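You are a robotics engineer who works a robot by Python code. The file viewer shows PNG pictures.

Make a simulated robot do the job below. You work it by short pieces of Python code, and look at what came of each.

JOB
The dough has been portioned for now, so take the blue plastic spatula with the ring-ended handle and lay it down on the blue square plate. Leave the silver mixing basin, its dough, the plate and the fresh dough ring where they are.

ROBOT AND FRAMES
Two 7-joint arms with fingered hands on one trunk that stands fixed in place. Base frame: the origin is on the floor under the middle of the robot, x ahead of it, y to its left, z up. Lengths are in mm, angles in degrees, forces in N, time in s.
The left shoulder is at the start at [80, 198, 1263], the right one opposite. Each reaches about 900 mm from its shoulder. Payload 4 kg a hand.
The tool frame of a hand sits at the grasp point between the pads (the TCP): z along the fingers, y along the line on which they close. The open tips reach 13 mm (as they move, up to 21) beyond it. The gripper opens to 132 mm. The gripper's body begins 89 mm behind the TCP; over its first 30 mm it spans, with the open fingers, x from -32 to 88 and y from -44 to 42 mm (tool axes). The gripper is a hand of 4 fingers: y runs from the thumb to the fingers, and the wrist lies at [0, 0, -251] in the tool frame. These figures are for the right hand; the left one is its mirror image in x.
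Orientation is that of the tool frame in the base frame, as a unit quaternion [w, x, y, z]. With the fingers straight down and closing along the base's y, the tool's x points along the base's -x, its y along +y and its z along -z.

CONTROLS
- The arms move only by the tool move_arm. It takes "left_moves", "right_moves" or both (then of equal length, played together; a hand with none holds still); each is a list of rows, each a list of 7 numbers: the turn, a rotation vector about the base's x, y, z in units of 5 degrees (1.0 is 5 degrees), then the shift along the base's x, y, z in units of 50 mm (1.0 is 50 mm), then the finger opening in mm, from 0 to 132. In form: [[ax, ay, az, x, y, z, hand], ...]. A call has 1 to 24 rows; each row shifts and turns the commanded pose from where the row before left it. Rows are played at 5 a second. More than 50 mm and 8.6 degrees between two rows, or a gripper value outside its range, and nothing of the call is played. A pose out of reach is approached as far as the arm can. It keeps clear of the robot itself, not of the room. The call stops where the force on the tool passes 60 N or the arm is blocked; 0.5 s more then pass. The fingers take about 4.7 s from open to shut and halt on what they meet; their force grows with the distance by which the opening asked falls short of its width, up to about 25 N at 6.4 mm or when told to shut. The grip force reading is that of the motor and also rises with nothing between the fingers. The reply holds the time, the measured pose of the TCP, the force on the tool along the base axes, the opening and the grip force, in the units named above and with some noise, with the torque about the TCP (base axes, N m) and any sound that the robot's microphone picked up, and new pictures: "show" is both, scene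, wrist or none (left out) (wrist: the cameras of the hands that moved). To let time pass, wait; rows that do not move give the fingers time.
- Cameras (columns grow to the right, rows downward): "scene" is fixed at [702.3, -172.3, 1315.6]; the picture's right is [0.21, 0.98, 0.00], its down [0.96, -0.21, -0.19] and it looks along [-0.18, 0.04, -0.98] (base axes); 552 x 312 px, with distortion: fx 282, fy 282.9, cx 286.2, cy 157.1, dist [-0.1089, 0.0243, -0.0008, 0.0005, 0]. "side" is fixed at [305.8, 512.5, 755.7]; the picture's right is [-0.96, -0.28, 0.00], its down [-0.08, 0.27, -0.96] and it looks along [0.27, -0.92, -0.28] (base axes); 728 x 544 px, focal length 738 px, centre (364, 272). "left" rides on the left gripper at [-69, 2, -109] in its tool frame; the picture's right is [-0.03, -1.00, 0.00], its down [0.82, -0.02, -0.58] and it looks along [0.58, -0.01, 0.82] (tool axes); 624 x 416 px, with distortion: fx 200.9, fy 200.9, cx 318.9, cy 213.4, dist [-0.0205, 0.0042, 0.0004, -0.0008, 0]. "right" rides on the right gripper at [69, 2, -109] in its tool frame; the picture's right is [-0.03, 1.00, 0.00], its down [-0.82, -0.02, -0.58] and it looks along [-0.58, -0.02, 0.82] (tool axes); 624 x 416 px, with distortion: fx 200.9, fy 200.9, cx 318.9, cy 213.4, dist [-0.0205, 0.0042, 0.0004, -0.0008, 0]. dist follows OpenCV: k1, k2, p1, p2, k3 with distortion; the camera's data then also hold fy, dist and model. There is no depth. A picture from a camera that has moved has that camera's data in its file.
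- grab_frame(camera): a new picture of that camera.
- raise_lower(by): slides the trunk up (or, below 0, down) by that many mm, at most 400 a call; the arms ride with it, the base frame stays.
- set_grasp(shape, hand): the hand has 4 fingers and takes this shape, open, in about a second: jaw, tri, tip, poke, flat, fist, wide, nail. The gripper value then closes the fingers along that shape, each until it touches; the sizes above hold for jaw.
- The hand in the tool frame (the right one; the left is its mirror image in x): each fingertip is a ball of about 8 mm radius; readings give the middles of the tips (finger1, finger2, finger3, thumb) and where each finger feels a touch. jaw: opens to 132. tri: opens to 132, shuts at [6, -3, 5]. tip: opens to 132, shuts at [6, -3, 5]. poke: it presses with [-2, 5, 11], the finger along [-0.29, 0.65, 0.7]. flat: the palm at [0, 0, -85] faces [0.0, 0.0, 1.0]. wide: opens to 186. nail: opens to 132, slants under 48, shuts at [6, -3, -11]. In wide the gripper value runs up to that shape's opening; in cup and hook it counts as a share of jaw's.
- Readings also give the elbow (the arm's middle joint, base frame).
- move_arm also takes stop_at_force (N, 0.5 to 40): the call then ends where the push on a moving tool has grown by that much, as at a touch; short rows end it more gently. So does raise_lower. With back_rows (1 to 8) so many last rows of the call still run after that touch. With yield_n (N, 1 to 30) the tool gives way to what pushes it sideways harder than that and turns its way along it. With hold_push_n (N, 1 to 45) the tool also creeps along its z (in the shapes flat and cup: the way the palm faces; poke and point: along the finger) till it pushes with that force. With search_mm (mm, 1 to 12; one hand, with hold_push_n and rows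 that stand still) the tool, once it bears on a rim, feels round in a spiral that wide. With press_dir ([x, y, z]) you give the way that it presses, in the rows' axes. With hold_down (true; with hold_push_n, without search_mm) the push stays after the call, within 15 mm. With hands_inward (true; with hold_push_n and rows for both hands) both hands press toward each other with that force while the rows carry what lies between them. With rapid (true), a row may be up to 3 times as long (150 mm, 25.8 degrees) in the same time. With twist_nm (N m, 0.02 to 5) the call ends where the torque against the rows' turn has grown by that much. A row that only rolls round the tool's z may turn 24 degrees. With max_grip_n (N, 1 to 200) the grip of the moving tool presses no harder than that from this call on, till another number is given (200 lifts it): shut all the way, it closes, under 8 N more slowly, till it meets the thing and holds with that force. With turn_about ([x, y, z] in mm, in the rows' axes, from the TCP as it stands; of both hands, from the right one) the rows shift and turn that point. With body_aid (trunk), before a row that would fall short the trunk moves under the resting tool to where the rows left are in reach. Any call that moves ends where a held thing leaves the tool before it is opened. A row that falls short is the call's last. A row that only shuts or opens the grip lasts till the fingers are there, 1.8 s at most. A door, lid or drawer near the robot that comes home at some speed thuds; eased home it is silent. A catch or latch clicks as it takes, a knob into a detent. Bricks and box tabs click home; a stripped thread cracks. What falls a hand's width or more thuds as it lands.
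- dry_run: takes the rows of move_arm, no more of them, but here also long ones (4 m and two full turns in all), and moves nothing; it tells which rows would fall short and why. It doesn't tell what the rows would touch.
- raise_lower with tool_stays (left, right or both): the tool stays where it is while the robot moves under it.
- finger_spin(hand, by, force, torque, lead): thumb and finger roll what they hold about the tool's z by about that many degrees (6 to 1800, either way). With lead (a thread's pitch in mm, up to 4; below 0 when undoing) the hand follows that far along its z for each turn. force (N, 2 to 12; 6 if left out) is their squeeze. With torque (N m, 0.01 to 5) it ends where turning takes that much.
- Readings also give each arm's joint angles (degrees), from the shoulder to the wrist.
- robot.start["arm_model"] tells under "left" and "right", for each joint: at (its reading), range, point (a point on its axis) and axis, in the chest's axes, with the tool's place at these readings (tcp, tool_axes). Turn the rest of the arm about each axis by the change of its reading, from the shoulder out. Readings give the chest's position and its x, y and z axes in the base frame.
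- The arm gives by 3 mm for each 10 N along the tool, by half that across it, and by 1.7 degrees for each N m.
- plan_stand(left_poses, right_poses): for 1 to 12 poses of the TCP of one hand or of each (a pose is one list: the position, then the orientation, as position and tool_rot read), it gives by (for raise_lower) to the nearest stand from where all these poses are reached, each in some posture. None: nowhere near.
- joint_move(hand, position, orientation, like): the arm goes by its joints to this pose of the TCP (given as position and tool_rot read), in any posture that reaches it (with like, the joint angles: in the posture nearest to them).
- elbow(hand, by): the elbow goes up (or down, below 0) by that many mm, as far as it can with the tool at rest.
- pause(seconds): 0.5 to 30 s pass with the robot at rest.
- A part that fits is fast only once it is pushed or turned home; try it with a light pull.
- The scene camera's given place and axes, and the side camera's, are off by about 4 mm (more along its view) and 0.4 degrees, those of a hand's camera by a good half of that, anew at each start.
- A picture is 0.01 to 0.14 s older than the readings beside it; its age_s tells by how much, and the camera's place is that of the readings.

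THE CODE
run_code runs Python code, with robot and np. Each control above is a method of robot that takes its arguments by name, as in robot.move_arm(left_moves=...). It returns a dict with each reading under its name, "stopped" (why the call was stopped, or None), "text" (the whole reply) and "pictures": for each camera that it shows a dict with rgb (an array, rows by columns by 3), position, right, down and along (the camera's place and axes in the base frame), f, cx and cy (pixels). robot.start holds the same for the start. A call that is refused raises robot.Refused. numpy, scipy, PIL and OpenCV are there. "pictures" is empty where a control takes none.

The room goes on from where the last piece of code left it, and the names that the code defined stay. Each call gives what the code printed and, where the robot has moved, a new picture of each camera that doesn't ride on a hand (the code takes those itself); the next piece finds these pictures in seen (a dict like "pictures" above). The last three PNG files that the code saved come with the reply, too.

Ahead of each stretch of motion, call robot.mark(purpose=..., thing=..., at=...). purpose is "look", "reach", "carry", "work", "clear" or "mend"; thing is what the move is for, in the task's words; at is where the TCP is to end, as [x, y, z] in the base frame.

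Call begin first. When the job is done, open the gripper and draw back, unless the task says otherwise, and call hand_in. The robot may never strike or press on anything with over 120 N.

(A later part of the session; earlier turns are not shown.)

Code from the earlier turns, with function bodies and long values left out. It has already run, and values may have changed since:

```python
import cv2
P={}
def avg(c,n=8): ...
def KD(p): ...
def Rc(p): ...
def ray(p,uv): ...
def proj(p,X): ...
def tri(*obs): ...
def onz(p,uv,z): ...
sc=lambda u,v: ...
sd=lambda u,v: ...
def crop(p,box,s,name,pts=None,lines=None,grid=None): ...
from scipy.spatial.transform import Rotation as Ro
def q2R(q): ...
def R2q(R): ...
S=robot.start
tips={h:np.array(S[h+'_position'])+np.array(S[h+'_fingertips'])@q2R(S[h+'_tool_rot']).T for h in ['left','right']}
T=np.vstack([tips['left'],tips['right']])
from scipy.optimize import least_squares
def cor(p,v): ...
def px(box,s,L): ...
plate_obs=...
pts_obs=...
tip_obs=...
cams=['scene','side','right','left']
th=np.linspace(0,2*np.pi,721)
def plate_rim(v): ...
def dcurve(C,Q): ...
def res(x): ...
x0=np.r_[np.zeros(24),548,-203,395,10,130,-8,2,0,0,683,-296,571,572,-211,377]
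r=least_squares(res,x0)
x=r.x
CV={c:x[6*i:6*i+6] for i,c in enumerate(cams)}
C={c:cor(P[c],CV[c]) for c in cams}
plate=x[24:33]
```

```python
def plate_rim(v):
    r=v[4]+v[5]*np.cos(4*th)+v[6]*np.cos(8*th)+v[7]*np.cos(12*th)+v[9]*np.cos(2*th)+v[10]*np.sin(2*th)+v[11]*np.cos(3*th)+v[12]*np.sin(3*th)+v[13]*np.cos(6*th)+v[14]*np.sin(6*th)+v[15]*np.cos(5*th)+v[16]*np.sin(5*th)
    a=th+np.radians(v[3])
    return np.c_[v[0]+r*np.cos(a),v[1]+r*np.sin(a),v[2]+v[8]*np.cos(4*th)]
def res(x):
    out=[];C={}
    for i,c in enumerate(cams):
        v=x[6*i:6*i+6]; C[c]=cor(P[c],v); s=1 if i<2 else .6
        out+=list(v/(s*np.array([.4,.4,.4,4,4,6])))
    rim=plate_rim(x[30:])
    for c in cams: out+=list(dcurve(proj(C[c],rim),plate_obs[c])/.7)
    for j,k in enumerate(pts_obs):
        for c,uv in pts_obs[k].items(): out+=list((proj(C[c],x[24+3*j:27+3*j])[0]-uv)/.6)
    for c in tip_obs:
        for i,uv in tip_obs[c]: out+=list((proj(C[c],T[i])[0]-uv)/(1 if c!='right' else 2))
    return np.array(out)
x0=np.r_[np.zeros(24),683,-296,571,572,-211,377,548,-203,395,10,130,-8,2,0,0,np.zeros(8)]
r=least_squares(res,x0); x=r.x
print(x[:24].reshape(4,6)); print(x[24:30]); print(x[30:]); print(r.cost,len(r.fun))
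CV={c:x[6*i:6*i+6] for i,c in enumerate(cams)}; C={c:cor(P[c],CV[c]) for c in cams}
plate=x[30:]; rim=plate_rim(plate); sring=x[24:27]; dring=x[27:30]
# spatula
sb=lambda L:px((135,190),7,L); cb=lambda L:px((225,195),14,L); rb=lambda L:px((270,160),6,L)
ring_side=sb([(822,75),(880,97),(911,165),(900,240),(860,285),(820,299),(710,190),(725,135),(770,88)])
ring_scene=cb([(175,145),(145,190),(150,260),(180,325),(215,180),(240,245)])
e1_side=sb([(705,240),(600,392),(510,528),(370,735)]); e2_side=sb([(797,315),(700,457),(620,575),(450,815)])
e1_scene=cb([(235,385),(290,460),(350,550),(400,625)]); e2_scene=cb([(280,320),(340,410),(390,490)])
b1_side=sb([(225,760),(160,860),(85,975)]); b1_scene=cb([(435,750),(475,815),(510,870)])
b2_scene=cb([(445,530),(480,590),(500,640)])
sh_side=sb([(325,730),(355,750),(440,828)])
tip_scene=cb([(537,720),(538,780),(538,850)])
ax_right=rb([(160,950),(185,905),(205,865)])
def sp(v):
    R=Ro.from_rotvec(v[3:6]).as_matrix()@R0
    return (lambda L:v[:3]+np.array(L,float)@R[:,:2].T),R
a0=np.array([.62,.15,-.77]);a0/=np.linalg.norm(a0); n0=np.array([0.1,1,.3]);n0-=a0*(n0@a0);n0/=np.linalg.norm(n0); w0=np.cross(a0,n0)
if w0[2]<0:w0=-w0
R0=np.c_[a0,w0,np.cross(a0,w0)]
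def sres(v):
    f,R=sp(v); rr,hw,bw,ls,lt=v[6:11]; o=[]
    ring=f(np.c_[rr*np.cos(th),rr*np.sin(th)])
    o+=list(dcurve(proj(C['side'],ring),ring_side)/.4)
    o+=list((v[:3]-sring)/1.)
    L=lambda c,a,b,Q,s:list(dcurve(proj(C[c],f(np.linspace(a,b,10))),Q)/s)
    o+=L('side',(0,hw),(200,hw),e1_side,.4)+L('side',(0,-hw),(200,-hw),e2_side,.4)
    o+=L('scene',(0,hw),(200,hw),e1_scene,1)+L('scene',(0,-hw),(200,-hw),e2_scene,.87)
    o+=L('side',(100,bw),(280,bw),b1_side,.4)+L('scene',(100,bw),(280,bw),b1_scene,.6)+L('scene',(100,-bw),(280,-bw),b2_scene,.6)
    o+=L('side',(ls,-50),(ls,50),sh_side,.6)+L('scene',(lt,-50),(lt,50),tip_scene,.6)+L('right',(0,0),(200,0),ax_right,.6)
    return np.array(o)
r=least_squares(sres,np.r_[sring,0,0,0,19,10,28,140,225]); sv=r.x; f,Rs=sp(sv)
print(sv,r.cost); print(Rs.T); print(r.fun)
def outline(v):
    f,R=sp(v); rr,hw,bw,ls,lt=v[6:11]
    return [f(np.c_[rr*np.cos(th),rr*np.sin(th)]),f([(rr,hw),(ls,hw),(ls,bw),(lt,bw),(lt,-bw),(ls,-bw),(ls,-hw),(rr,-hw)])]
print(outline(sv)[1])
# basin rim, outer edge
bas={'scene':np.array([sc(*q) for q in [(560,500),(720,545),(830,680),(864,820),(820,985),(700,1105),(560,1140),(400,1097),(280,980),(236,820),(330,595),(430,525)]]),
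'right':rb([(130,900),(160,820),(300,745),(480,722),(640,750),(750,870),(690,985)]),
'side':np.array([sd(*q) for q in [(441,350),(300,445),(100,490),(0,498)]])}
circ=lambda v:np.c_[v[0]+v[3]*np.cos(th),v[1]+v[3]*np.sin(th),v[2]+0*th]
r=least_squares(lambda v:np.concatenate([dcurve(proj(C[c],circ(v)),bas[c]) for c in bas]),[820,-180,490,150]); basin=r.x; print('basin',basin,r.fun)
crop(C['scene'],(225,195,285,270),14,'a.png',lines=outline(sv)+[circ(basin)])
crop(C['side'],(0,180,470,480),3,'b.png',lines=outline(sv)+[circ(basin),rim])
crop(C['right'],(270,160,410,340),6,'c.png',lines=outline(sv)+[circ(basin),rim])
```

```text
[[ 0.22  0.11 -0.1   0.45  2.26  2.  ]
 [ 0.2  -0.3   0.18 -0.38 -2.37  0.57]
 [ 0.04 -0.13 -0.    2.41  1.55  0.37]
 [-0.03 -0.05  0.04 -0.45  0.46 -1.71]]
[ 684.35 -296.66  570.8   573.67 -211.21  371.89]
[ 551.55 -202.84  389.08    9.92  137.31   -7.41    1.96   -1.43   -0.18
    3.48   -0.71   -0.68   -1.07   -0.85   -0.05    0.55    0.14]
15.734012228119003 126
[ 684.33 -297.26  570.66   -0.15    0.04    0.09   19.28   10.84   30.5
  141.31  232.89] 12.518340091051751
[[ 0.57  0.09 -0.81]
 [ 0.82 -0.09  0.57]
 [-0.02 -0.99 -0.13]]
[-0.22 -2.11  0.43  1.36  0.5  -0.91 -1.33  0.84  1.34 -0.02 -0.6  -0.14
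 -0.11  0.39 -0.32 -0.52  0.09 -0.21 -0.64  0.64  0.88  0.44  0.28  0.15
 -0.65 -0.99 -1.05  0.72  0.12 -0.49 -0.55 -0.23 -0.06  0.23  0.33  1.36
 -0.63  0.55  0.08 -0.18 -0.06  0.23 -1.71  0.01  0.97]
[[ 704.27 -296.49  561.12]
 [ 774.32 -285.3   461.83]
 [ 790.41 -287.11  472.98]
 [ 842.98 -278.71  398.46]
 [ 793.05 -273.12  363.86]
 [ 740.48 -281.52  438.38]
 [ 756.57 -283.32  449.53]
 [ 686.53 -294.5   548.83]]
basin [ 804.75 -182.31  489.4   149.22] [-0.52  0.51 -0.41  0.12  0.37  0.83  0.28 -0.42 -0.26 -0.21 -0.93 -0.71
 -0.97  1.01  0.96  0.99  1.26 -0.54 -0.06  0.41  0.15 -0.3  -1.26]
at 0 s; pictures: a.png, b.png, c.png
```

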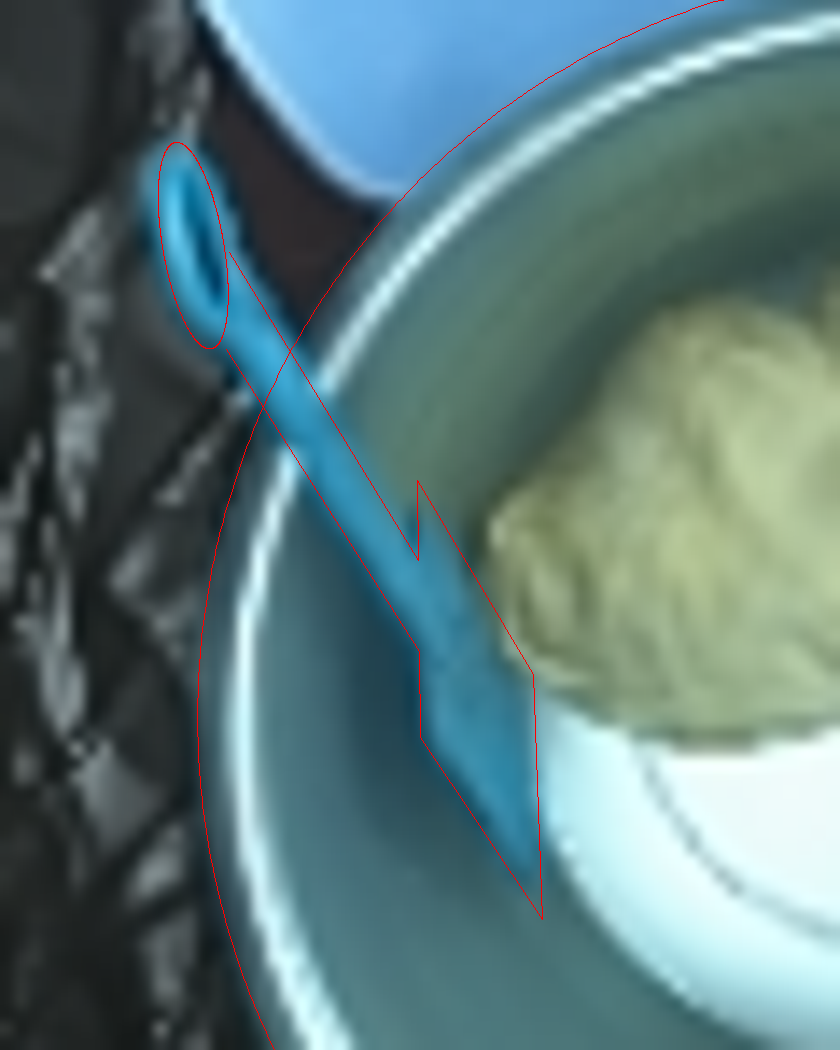

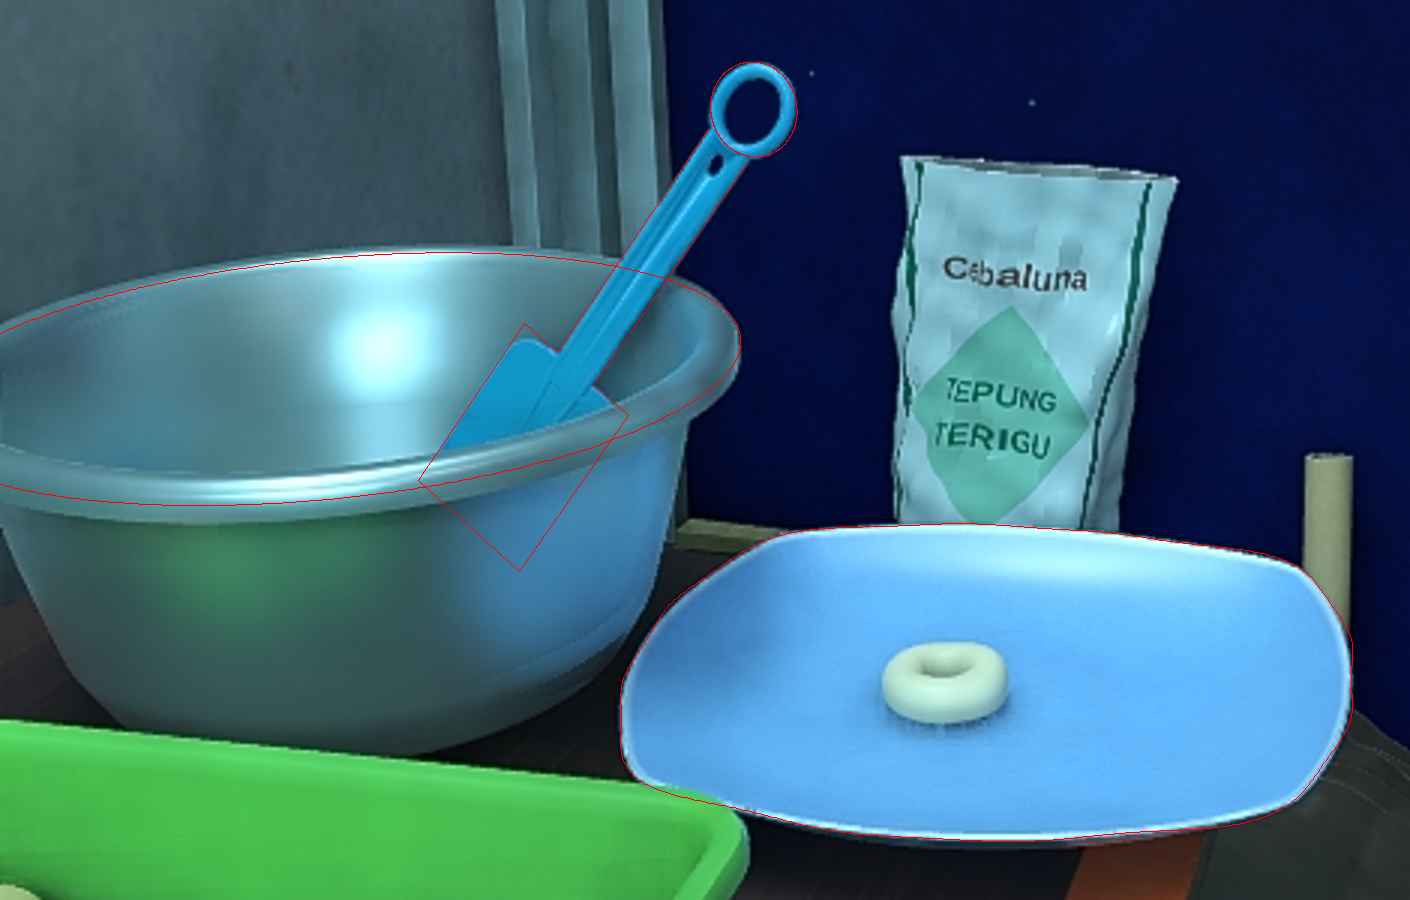

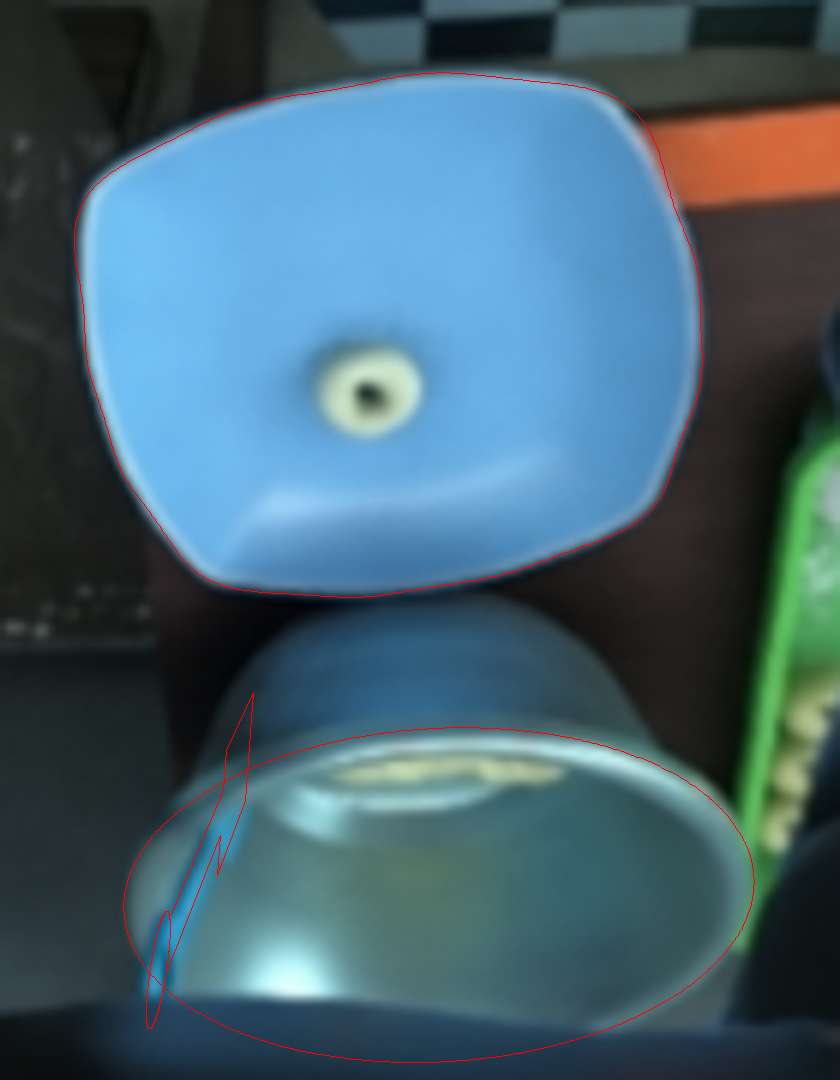

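```python
print('estop',tri((C['scene'],(328.3,57.6)),(C['left'],(278.5,187)),(C['right'],(504,10))))
print('green',tri((C['scene'],(268,70.3)),(C['left'],(356,189)),(C['right'],(373.5,14))))
print('door frame foot',onz(C['right'],(246,118),0),onz(C['right'],(240,101),0),onz(C['left'],(449,125),0),onz(C['left'],(451,108),0))
print('table corner',onz(C['left'],(209,88),358),onz(C['scene'],(385,107),358))
print('bag top',tri((C['scene'],(136,203)),(C['side'],(392,239))))
a,w,n=Rs.T
def grasp(phi,s=42,depth=4):
    p=np.radians(phi); z=np.cos(p)*a+np.sin(p)*n; y=-w; xx=np.cross(y,z)
    return sv[:3]+s*a+depth*z, np.c_[xx,y,z]
def place(phi,yaw=98):
    a2=np.array([np.cos(np.radians(yaw)),np.sin(np.radians(yaw)),0]); n2=np.array([0,0,-1.]); w2=np.cross(n2,a2)
    p=np.radians(phi); z=np.cos(p)*a2+np.sin(p)*n2
    return np.array([520,-280,390.]),np.c_[np.cross(-w2,z),-w2,z]
for phi in (60,68,75,80):
    g,Rg=grasp(phi); pl,Rp=place(phi)
    wr=g-251*Rg[:,2]
    print(phi,g,Rg[:,2],wr,np.hypot(wr[0]-80,wr[1]+198))
    r=robot.plan_stand(right_poses=[list(map(float,np.r_[g,R2q(Rg)])),list(map(float,np.r_[g-50*Rg[:,2],R2q(Rg)])),list(map(float,np.r_[g-150*a,R2q(Rg)])),list(map(float,np.r_[pl,R2q(Rp)]))])
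    print(r['text'])
```

```text
estop (array([141.89, 128.77, 252.7 ]), [1.7, 1.4, 0.4])
green (array([ 144.52, -127.23,  255.51]), [0.7, 0.6, 0.3])
door frame foot [ 367.18 -503.61   -0.  ] [ 312.11 -512.1     0.  ] [ 303.62 -516.05    0.  ] [ 363.77 -499.96    0.  ]
table corner [426.94 230.7  358.  ] [428.47 252.24 358.  ]
bag top (array([ 589.23, -619.49,  472.9 ]), [2.8, 2.8])
60 [ 709.51 -296.66  534.42] [ 0.27 -0.81 -0.52] [642.38 -92.63 664.28] 572.1691960145275
by: -600.0
68 [ 709.22 -296.95  534.79] [ 0.19 -0.89 -0.42] [660.5  -74.81 641.  ] 593.4293687430791
by: -600.0
75 [ 708.95 -297.15  535.15] [ 0.13 -0.93 -0.33] [677.13 -62.7  618.95] 612.2709106623743
by: None
80 [ 708.75 -297.25  535.42] [ 0.08 -0.96 -0.27] [689.32 -56.15 602.43] 625.6095555742669
by: None
at 0 s; pictures: scene, side
```

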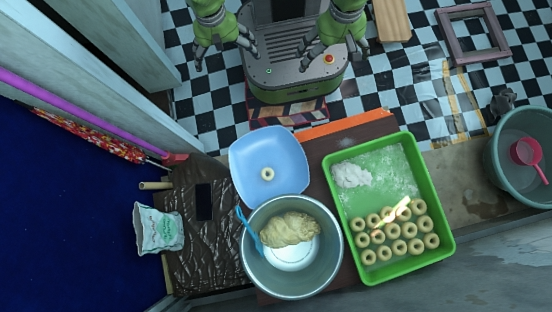

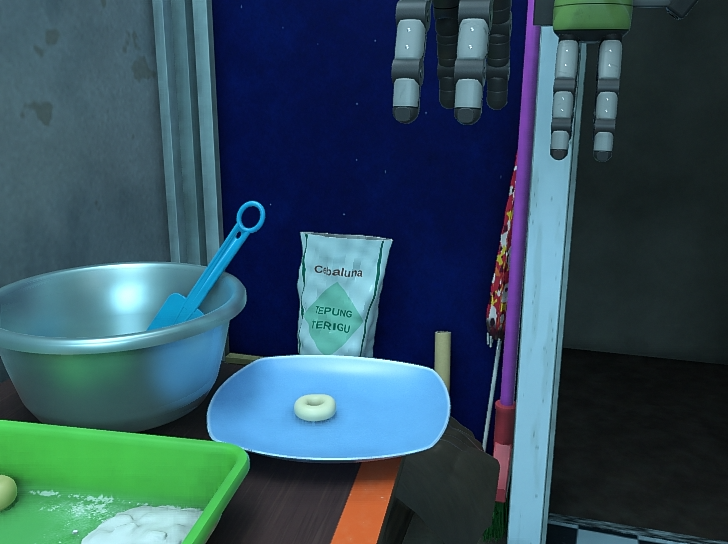

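```python
AM=robot.start['arm_model']
CH=np.array(S['chest axes']).T; CP=np.array(S['chest position'])
def fk(h,q,dz=0):
    m=AM[h]; R=np.eye(3); t=np.zeros(3); pts=[]
    for i in range(7):
        p=np.array(m['point'][i]); ax=np.array(m['axis'][i]); ax=ax/np.linalg.norm(ax)
        pts.append(R@p+t)
        Ri=cv2.Rodrigues(ax*np.radians(q[i]-m['at'][i]))[0]
        t=t+R@(p-Ri@p); R=R@Ri
    o=CP+[0,0,dz]
    return CH@(R@np.array(m['tcp'])+t)+o, CH@R@np.array(m['tool_axes']).T, np.array(pts)@CH.T+o
def ik(h,p,R,q0,dz):
    rg=np.array(AM[h]['range']); q0=np.clip(q0,rg[:,0]+.1,rg[:,1]-.1)
    def e(q):
        pp,RR,_=fk(h,q,dz); return np.r_[pp-p,200*Ro.from_matrix(RR@R.T).as_rotvec(),.02*(q-q0)]
    r=least_squares(e,q0,bounds=(rg[:,0],rg[:,1])); return r.x,np.linalg.norm(r.fun[:6])
np.set_printoptions(precision=1,suppress=True,linewidth=160)
qr=np.array(S['right_joint angles']); ql=np.array(S['left_joint angles'])
for phi in (55,62,68):
  for dz in (-350,-400,-450,-500):
    g,Rg=grasp(phi); pl,Rp=place(phi); q=qr
    print('phi',phi,'dz',dz)
    for nm,p,R in [('pre',g-50*Rg[:,2],Rg),('g',g,Rg),('up',g+[-40,0,150],Rg),('pl',pl,Rp)]:
        q,e=ik('right',p,R,q,dz); print('   ',nm,q,round(e,1))
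for phi in (50,55,62,68):
    g,Rg=grasp(phi); pl,Rp=place(phi)
    print(phi,[robot.plan_stand(right_poses=[list(map(float,np.r_[p,R2q(R)]))])['text'] for p,R in [(g-50*Rg[:,2],Rg),(g,Rg),(g+[-40,0,150],Rg),(pl,Rp)]])
```

```text
phi 55 dz -350
    pre [ -13.6   33.    18.6   47.   -20.4 -106.6 -114.4] 0.0
    g [  -9.5   37.    13.7   41.7  -24.6  -97.2 -116.2] 0.0
    up [ -10.2   26.8   32.1   60.9  -12.7 -120.9 -125.9] 0.0
    pl [  26.    24.5   21.1   37.5   75.4 -128.9 -166.2] 0.0
phi 55 dz -400
    pre [ -13.6   32.6   23.1   50.3  -17.4 -112.7 -117.4] 0.0
    g [  -9.5   35.1   19.1   46.5  -20.9 -103.7 -119.9] 0.0
    up [ -10.2   30.    35.2   60.3  -10.3 -126.1 -127.5] 0.0
    pl [  26.    17.5   37.6   34.1   82.7 -138.3 -156.7] 0.0
phi 55 dz -450
    pre [ -13.6   33.8   26.6   52.3  -14.7 -118.4 -119.7] 0.0
    g [  -9.5   35.3   23.    49.6  -17.8 -109.7 -122.8] 0.0
    up [ -10.2   34.5   37.3   58.8   -8.1 -131.  -128.7] 0.0
    pl [  26.    13.1   54.3   25.2   87.7 -144.2 -150.4] 0.0
phi 55 dz -500
    pre [ -13.6   36.5   29.1   53.1  -12.3 -123.7 -121.6] 0.0
    g [  -9.5   37.1   25.9   51.2  -15.1 -115.2 -125. ] 0.0
    up [ -10.2   40.2   38.4   56.5   -6.2 -135.4 -129.6] 0.0
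    pl [  26.    12.    69.2   13.2   90.8 -147.6 -146.7] 0.0
phi 62 dz -350
    pre [ -15.3   42.9   10.2   37.1  -25.8 -107.9 -105.7] 0.0
    g [ -11.    47.3    5.2   31.8  -30.5  -98.8 -106.8] 0.0
    up [ -11.8   31.4   26.1   58.1  -19.1 -121.9 -121.9] 0.0
    pl [  23.5   19.    23.5   46.1   70.8 -129.4 -162.4] 0.0
phi 62 dz -400
    pre [ -15.3   40.3   16.4   42.1  -22.9 -114.  -110. ] 0.0
    g [ -11.    42.3   12.9   39.   -26.7 -105.5 -112.4] 0.0
    up [ -11.8   33.6   30.4   57.3  -17.3 -126.2 -124.4] 0.0
    pl [  23.5   12.6   40.4   41.1   77.3 -138.  -154.3] 0.0
phi 62 dz -450
    pre [ -15.3   40.1   20.7   45.1  -20.6 -119.2 -113.5] 0.0
    g [ -11.    40.9   18.    43.1  -23.8 -111.  -116.5] 0.0
    up [ -11.8   37.3   33.    56.   -15.8 -130.2 -126.6] 0.0
    pl [  23.5    8.2   57.5   31.4   81.8 -143.4 -148.9] 0.0
phi 62 dz -500
    pre [ -15.3   41.8   23.9   46.7  -18.6 -123.9 -116.3] 0.0
    g [ -11.    41.7   21.6   45.5  -21.5 -115.9 -119.8] 0.0
    up [ -11.8   42.5   34.4   54.1  -14.5 -133.7 -128.4] 0.0
    pl [  23.5    7.    72.8   18.8   84.5 -146.5 -145.7] 0.0
phi 68 dz -350
    pre [ -16.3   62.3   -7.4   21.8  -31.  -106.5  -93.8] 0.3
    g [-11.9  65.4 -12.1  18.8 -36.4 -97.4 -95.5] 4.2
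    up [ -12.8   39.5   11.6   61.7  -23.5 -124.1 -118.6] 0.0
    pl [  21.1   20.2   13.    61.4   68.4 -132.4 -157.1] 0.0
phi 68 dz -400
    pre [ -16.3   50.4    7.2   32.8  -26.9 -114.9 -101.9] 0.1
    g [ -12.    52.2    4.1   30.1  -31.1 -106.8 -104.2] 0.0
    up [ -12.8   37.7   24.3   55.4  -22.6 -126.9 -121.2] 0.0
    pl [  21.1   10.    39.4   48.8   73.  -138.6 -151.6] 0.0
phi 68 dz -450
    pre [ -16.3   47.7   13.6   37.6  -24.7 -120.2 -106.7] 0.0
    g [ -12.    47.7   11.7   36.4  -28.2 -112.5 -109.9] 0.0
    up [ -12.8   40.4   28.4   53.6  -21.6 -130.1 -124. ] 0.0
    pl [  21.1    4.9   58.2   37.6   76.9 -143.3 -147.1] 0.0
phi 68 dz -500
    pre [ -16.3   47.9   17.8   40.1  -23.1 -124.5 -110.5] 0.0
    g [ -12.    47.    16.5   39.8  -26.2 -117.1 -114.3] 0.0
    up [ -12.8   44.9   30.5   51.7  -20.8 -132.9 -126.5] 0.0
    pl [  21.1    3.2   74.5   24.4   79.2 -146.  -144.4] 0.0
50 ['by: -500.0', 'by: -500.0', 'by: -300.0', 'by: -500.0']
55 ['by: -500.0', 'by: -600.0', 'by: -400.0', 'by: -500.0']
62 ['by: -500.0', 'by: -600.0', 'by: -400.0', 'by: -500.0']
68 ['by: -600.0', 'by: -600.0', 'by: -400.0', 'by: -500.0']
at 0 s; pictures: scene, side
```

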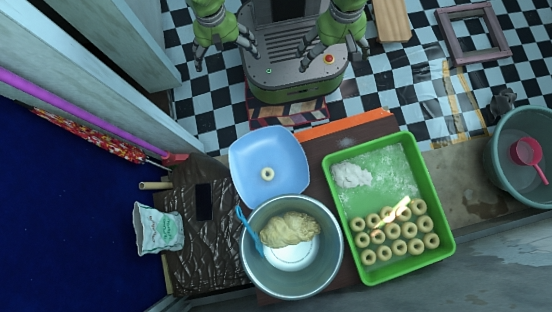

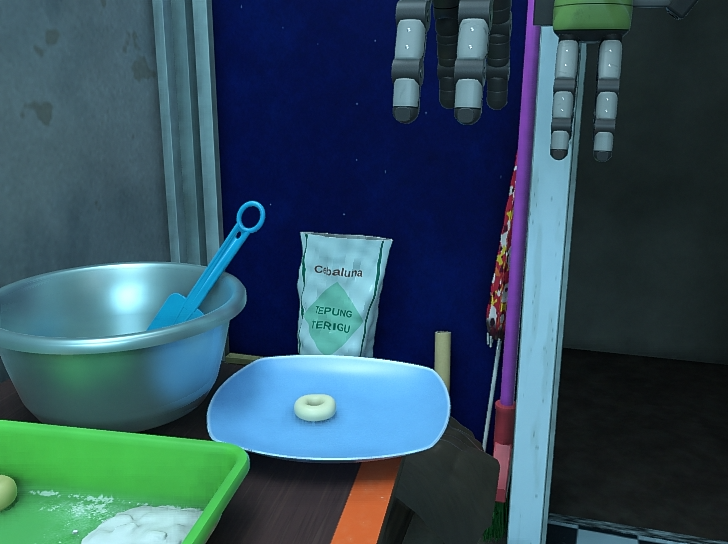

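```python
from scipy.spatial.transform import Slerp
def interp(A,B,t):
    return A[0]+(B[0]-A[0])*t, Ro.from_rotvec(t*Ro.from_matrix(B[1]@A[1].T).as_rotvec()).as_matrix()@A[1]
def rows(poses,op):
    out=[]; op=np.broadcast_to(op,len(poses)-1)
    for A,B,o in zip(poses[:-1],poses[1:],op):
        out.append([float(v) for v in np.r_[np.degrees(Ro.from_matrix(B[1]@A[1].T).as_rotvec())/5,(B[0]-A[0])/50,o]])
    return out
def pose(r,h='right'): return np.array(r[h+'_position'],float),q2R(r[h+'_tool_rot'])
PHI=68
g,Rg=grasp(PHI); pre=(g-55*Rg[:,2],Rg)
A=pose(S); L0=pose(S,'left')
for t in (.3,.4,.5,.6):
  for up in (0,40,70):
    M=interp(A,pre,t); M=(M[0]+[0,0,up],M[1]); q=qr; o=[]
    for dz in (0,-100,-200,-300,-400):
        q,e=ik('right',*M,q,dz); o.append((q.copy(),round(e,1)))
    print(t,up,M[0],o[0],o[-1])
for pL,yaw in [([300,200,750],0),([300,200,750],30),([320,160,740],20)]:
    L1=(np.array(pL,float),Ro.from_euler('z',yaw,degrees=True).as_matrix()@L0[1])
    q,e=ik('left',*L1,ql,0); print(q,e,fk('left',q)[2][3])
up=lambda X:(X[0]+[0,0,400],X[1])
pl=place(PHI)
r=robot.dry_run(right_moves=rows([A,interp(A,pre,.4),up(pre),up((g,Rg)),up((g+[-40,0,150],Rg)),up(pl)],34),left_moves=rows([L0]+[L1]*5,132)); print(r['text'])
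```

```text
0.3 0 [ 423.7 -242.2  645.9] (array([  -6.5,   -7.3,   24.7,   67. ,   16.4, -110.5,  -64.1]), np.float64(0.0)) (array([  -8. ,  -39.2,   95. ,   74.4,   45.7, -164. ,  -44. ]), np.float64(66.2))
0.3 40 [ 423.7 -242.2  685.9] (array([  -6.5,  -10.9,   30.3,   71.7,   21.2, -119.8,  -61.3]), np.float64(0.0)) (array([  -9.2,  -38.8,   95. ,   79.2,   42.3, -164. ,  -47.1]), np.float64(86.2))
0.3 70 [ 423.7 -242.2  715.9] (array([  -6.5,  -13.3,   34.8,   74.3,   25.1, -126.7,  -58.8]), np.float64(0.0)) (array([ -10.4,  -37.4,   95. ,   81.4,   38.9, -164. ,  -49.7]), np.float64(100.5))
0.4 0 [ 463.  -243.1  633.4] (array([  -9.6,    5.5,   17.3,   55.4,    7.7, -105.6,  -66.7]), np.float64(0.0)) (array([ -10.6,  -22.1,   95. ,   50. ,   39.3, -164. ,  -48.6]), np.float64(43.5))
0.4 40 [ 463.  -243.1  673.4] (array([  -9.6,    0.9,   23.2,   61.5,   12.4, -115.1,  -65.1]), np.float64(0.0)) (array([ -11.5,  -21.4,   95. ,   54.4,   35.5, -164. ,  -52.4]), np.float64(62.7))
0.4 70 [ 463.  -243.1  703.4] (array([  -9.6,   -1.8,   27.4,   65.1,   16.1, -122.1,  -63.5]), np.float64(0.0)) (array([ -12.4,  -19.8,   95. ,   56.5,   32.2, -164. ,  -55.5]), np.float64(75.9))
0.5 0 [ 502.2 -243.9  620.8] (array([-12. ,  22.3,   6.1,  39.8,  -3.1, -96.9, -68.7]), np.float64(0.0)) (array([ -12.1,   -5.2,   95. ,   24.6,   36.1, -164. ,  -50.5]), np.float64(9.1))
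0.5 40 [ 502.2 -243.9  660.8] (array([ -12. ,   14.6,   14.1,   48.9,    2.4, -107.8,  -68.7]), np.float64(0.0)) (array([ -12.4,   -1.8,   95. ,   24.7,   33.2, -164. ,  -53.6]), np.float64(28.4))
0.5 70 [ 502.2 -243.9  690.8] (array([ -12. ,   10.8,   18.8,   54. ,    6. , -115. ,  -68.2]), np.float64(0.0)) (array([ -12.7,    1.5,   95. ,   23.8,   30.8, -164. ,  -55.9]), np.float64(41.4))
0.6 0 [ 541.5 -244.8  608.3] (array([-13.4,  45.7, -12. ,  18.9, -18.2, -80.2, -68.7]), np.float64(13.9)) (array([ -13.8,    5.8,   76.2,   32.2,   29.5, -164. ,  -57.8]), np.float64(0.0))
0.6 40 [ 541.5 -244.8  648.3] (array([-13.8,  37.1,  -2.6,  28.5, -11. , -94.4, -69.7]), np.float64(0.1)) (array([ -13.8,    8.4,   86.9,   18.9,   29.5, -164. ,  -57.8]), np.float64(0.0))
0.6 70 [ 541.5 -244.8  678.3] (array([ -13.8,   27.2,    6.8,   38.8,   -5.6, -104.7,  -71.4]), np.float64(0.0)) (array([ -13.8,   12.4,   93. ,    8.8,   29.5, -164. ,  -57.8]), np.float64(0.0))
[   0.6  -26.3   12.5  121.9  127.1  138.6 -143.6] 0.013332113082324893 [ -0.8 196.6 940.9]
[   0.7  -24.5    9.2  123.8  126.6  139.3 -114.1] 0.007438877851252832 [ -0.4 196.5 938.8]
[  -8.8  -20.2    8.4  119.4  127.9  137.5 -113.3] 0.0055012630509240785 [ 22.2 206.2 933.8]
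every row is in reach
left fingertips at the last pose, as now bent (base frame): [[310.0, 236.0, 736.0], [277.0, 224.0, 736.0], [327.0, 84.0, 736.0], [361.0, 97.0, 736.0]]
right fingertips at the last pose, as now bent (base frame): [[448.0, -305.0, 779.0], [443.0, -271.0, 793.0], [590.0, -251.0, 793.0], [594.0, -284.0, 780.0]]
at 0 s; pictures: scene, side
```

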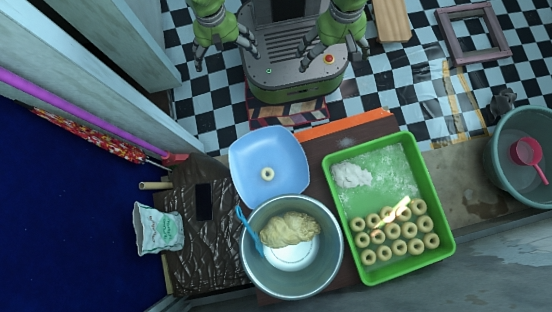

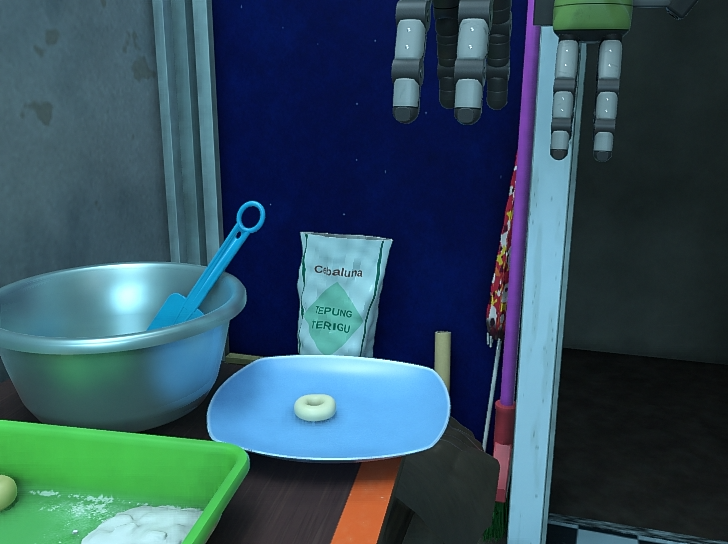

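```python
for p,t,pitch in [([570,-246,690],.75,0),([580,-246,700],.8,0),([600,-246,700],.8,5),([600,-246,720],.9,0),([600,-250,700],.75,8),([580,-260,700],.9,0),([620,-246,720],.85,6)]:
    R=Ro.from_euler('y',-pitch,degrees=True).as_matrix()@interp(A,pre,t)[1]
    M=(np.array(p,float),R); q=qr; o=[]
    for dz in (0,-100,-200,-300,-400):
        q,e=ik('right',*M,q,dz); o.append((q.copy(),round(float(e),1)))
    wr=M[0]-251*R[:,2]
    print(p,t,pitch,wr,round(np.linalg.norm(wr-[79,-197.5,1263])),o[0],o[-1])
```

```text
[570, -246, 690] 0.75 0 [559.3 -54.5 851.9] 648 (array([-16.6,  49. , -10.6,  20.1, -20.7, -94.6, -71.2]), 0.9) (array([ -16.6,   16.9,   71.6,   30.8,   16.9, -164. ,  -73.8]), 0.0)
[580, -246, 700] 0.8 0 [562.8 -46.4 851.2] 653 (array([-17.3,  50.5, -11.7,  19.1, -23.8, -94.6, -72.5]), 3.9) (array([ -17.4,   20.7,   60.7,   41.3,   12.3, -164. ,  -80.9]), 0.0)
[600, -246, 700] 0.8 5 [569.7 -46.4 849.2] 659 (array([-16.9,  50.9, -11.9,  19. , -27.8, -90.2, -70.2]), 8.0) (array([ -17.2,   31.3,   34.5,   63.7,    9.7, -163.7,  -83.7]), 0.0)
[600, -246, 720] 0.9 0 [568.  -33.1 849. ] 661 (array([-18.4,  51. , -11.9,  18.9, -29.8, -95.2, -76.4]), 9.2) (array([ -18.6,   34.1,   28.7,   67.5,   -1.6, -158.4, -101.2]), 0.0)
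[600, -250, 700] 0.75 8 [566.9 -58.5 858.9] 649 (array([-15.9,  50.1, -10.9,  19.8, -26.4, -89.3, -67.3]), 1.1) (array([ -15.9,   28.8,   40.5,   60.8,   13.6, -164. ,  -77.9]), 0.0)
[580, -260, 700] 0.9 0 [548.  -47.1 829. ] 656 (array([-17.7,  48.3, -11.9,  19. , -31.2, -93.7, -75.1]), 6.1) (array([ -17.8,   27.6,   30.4,   73.1,   -2.4, -157.4, -103.2]), 0.0)
[620, -246, 720] 0.85 6 [581.2 -39.3 856.9] 665 (array([-17.2,  52.1, -12. ,  18.9, -31. , -90.7, -72. ]), 11.5) (array([ -17.5,   36.9,   28.2,   64.4,   -1.4, -154.1,  -95.3]), 0.0)
at 0 s; pictures: none, as the robot has not moved
```

```python
def ease(N):
    t=np.linspace(0,1,N+1); return .75*(1-np.cos(np.pi*t))/2+.25*t
def brief(r):
    print('stopped:',r['stopped'])
    for k in ['t','right_position','right_tool_rot','right_wrist_force','right_moment','right_opening','right_finger_force','right_fingertips','right_joint angles','left_position','chest position']:
        if k in r: print(' ',k,r[k])
robot.mark(purpose='reach',thing='blue plastic spatula',at=[float(v) for v in g])
r=robot.raise_lower(by=-110); brief(r)
A=pose(r); L0=pose(r,'left')
M=(np.array([555,-243,595.]),interp(A,pre,.7)[1])
L1=(np.array([305,170,L0[0][2]+12]),Ro.from_euler('z',20,degrees=True).as_matrix()@L0[1])
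N=14
rr=rows([interp(A,M,t) for t in ease(N)],36); lr=rows([interp(L0,L1,t) for t in ease(N)],132)
d=robot.dry_run(right_moves=rr,left_moves=lr); print(d['text'])
if 'every row is in reach' in d['text'] and r['stopped'] is None:
    r=robot.move_arm(right_moves=rr,left_moves=lr); brief(r)
    if r['stopped'] is None:
        r=robot.raise_lower(by=float(863-r['chest position'][2]),tool_stays='right'); print(r['text'])
```

```text
stopped: None
  t 1.7
  right_position [306.0, -240.2, 588.2]
  right_tool_rot [-0.001, -0.001, 1.0, 0.0]
  right_wrist_force [-0.3, -0.5, -0.9]
  right_moment [0.02, -0.01, 0.01]
  right_opening 131.9
  right_finger_force 0.0
  right_fingertips [[18.0, 73.3, 4.6], [-18.0, 73.8, 5.1], [-17.1, -74.0, 5.2], [18.0, -74.4, 5.5]]
  right_joint angles [10.6, -38.3, 35.1, 95.1, 36.7, -112.3, -63.9]
  left_position [386.8, 2.7, 636.9]
  chest position [1.1, -1.0, 1167.7]
every row is in reach
left fingertips at the last pose, as now bent (base frame): [[298.0, 246.0, 643.0], [264.0, 234.0, 643.0], [314.0, 95.0, 643.0], [348.0, 107.0, 643.0]]
right fingertips at the last pose, as now bent (base frame): [[492.0, -217.0, 559.0], [519.0, -200.0, 542.0], [616.0, -275.0, 624.0], [589.0, -291.0, 641.0]]
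stopped: None
  t 5.4
  right_position [554.3, -241.8, 594.6]
  right_tool_rot [-0.13, -0.327, 0.858, -0.374]
  right_wrist_force [0.3, 0.9, 0.4]
  right_moment [0.02, 0.03, -0.01]
  right_opening 35.4
  right_finger_force 0.1
  right_fingertips [[17.9, 25.8, 5.2], [-18.6, 26.4, 4.4], [-18.0, -25.6, 5.7], [18.2, -25.7, 5.0]]
  right_joint angles [-16.4, 29.9, 7.8, 31.4, -12.3, -103.7, -72.5]
  left_position [305.7, 169.8, 647.5]
  chest position [2.8, -0.6, 1167.1]
t: 10.8
left_position: [306.6, 170.2, 343.7]
left_tool_rot: [0.0, -0.173, 0.985, 0.001]
left_wrist_force: [0.2, -0.6, -0.7]
left_moment: [0.01, -0.03, 0.04]
left_opening: 131.6
left_finger_force: 0.0
left_shape: jaw
left_fingertips: [[-18.2, 74.0, 4.1], [18.1, 73.8, 4.7], [18.0, -73.9, 4.3], [-18.0, -74.6, 4.7]]
left_joint angles: [-7.2, -19.0, 0.2, 126.6, 127.5, 137.7, -115.3]
left_elbow: [6.1, 205.3, 539.8]
right_position: [554.3, -241.7, 595.3]
right_tool_rot: [-0.131, -0.327, 0.858, -0.373]
right_wrist_force: [0.9, 0.8, 0.7]
right_moment: [0.02, -0.04, 0.01]
right_opening: 35.4
right_finger_force: 0.2
right_shape: jaw
right_fingertips: [[17.9, 25.8, 5.2], [-18.6, 26.4, 4.4], [-18.0, -25.6, 5.7], [18.2, -25.7, 5.0]]
right_joint angles: [-16.4, 10.4, 55.3, 50.9, 21.9, -164.5, -66.2]
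right_elbow: [269.3, -140.7, 667.8]
trunk travel left (down, up): [-272.0, 568.0]
chest position: [2.9, -1.3, 865.3]
chest axes: [[1.0, 0.0, -0.0017], [0.0, 1.0, -0.0003], [0.0017, 0.0003, 1.0]]
at 11 s; pictures: scene, side
```

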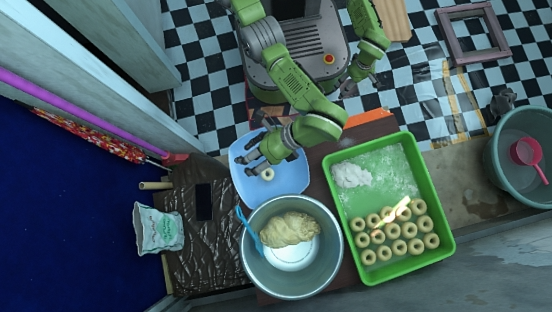

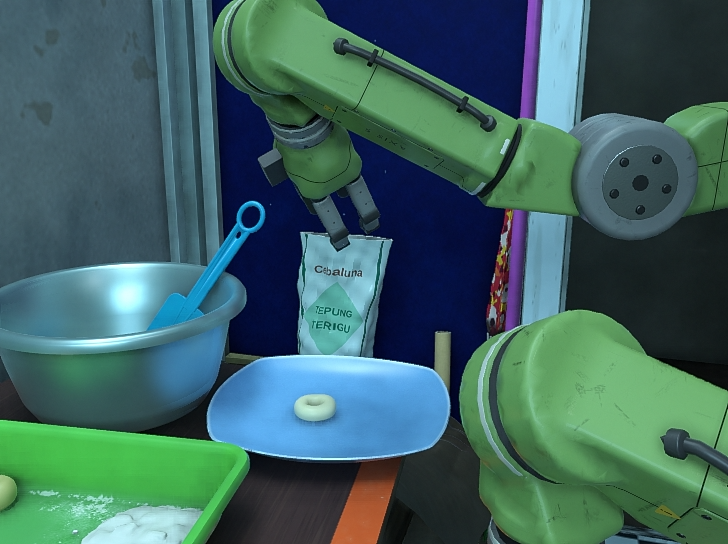

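```python
last=r
def snap():
    return {c:cor(avg(c,5),CV[c]) for c in ['scene','side','right']}
def tipsof(r): 
    p,R=pose(r); return p+np.array(r['right_fingertips'])@R.T
V1=snap(); Tp=tipsof(last)
crop(V1['scene'],(215,95,350,230),7,'a.png',pts=Tp)
crop(V1['side'],(230,100,410,270),5,'b.png',pts=Tp)
crop(V1['right'],(0,0,624,416),2,'c.png',pts=Tp,lines=outline(sv)+[rim])
```

```text
at 11 s; pictures: a.png, b.png, c.png
```

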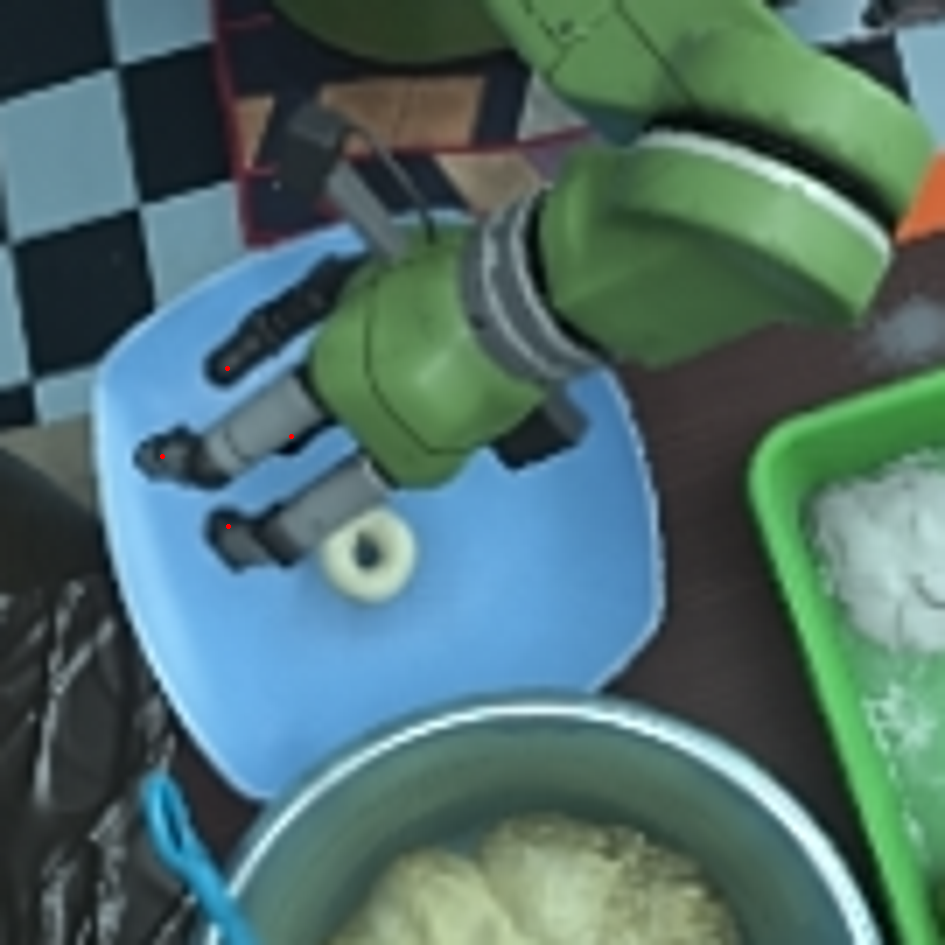

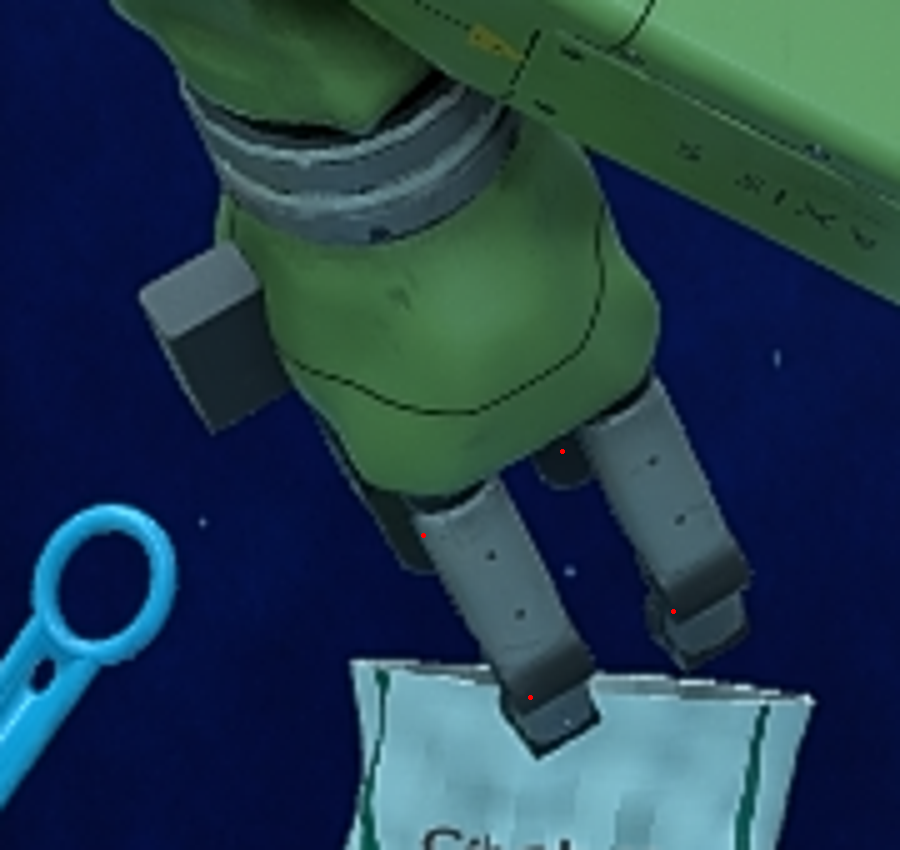

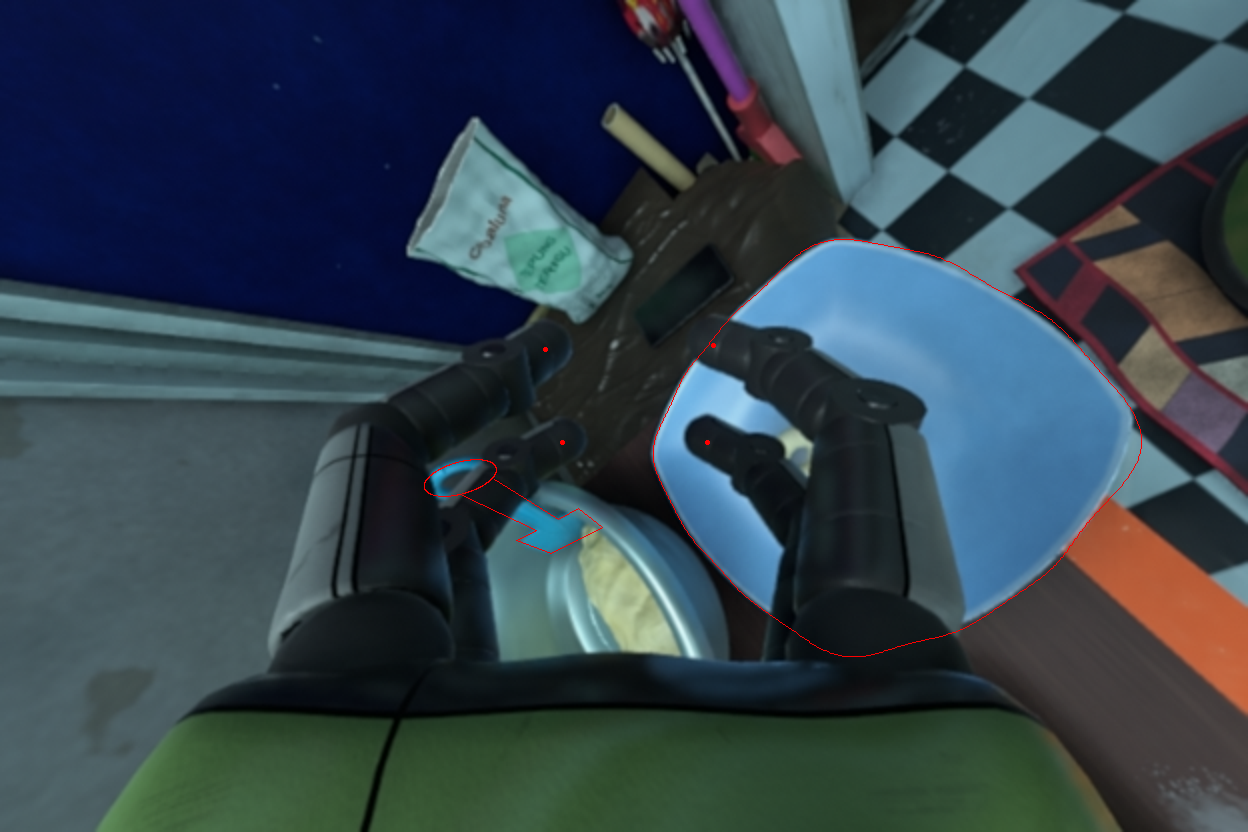

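```python
p1,R1=pose(last)
def on_tool_x(cam,uv,xv,p=p1,R=R1):
    o,d=ray(cam,uv); o=R.T@(o-p); d=R.T@d; return o+d*(xv-o[0])/d[0]
for nm,uv,xv in [('dist thumb',(493,352),27),('dist f1',(778,341),27),('mid f1',(878,403),28),('dist f3',(505,455),-9),('dist f2',(762,450),-9),('mid f3',(450,530),-8)]:
    print(nm,on_tool_x(V1['right'],(uv[0]/2-.5,uv[1]/2-.5),xv))
print('base top',[onz(C['left'],q,245) for q in [(252,185),(262,168),(285,162),(317,160)]],'skirt',[onz(C['left'],(300,146),z) for z in (50,120,200)])
crop(V1['right'],(130,140,500,340),4,'a.png',grid=20)
crop(C['side'],(150,250,260,345),10,'b.png',lines=[circ([basin[0],basin[1],496,141]),circ([basin[0],basin[1],487,149.5])])
```

```text
dist thumb [ 27.  -33.7 -15.4]
dist f1 [ 27.   38.7 -13.1]
mid f1 [ 28.   48.4 -45. ]
dist f3 [ -9.  -39.5 -12.2]
dist f2 [ -9.   40.1 -12.5]
mid f3 [ -8.  -44.8 -42.7]
base top [array([144.6, 218.4, 245. ]), array([205.4, 176.9, 245. ]), array([226.8, 103. , 245. ]), array([235.7,   4.1, 245. ])] skirt [array([218.3,  71.8,  50. ]), array([239.5,  65.8, 120. ]), array([263.6,  59. , 200. ])]
at 11 s; pictures: a.png, b.png
```

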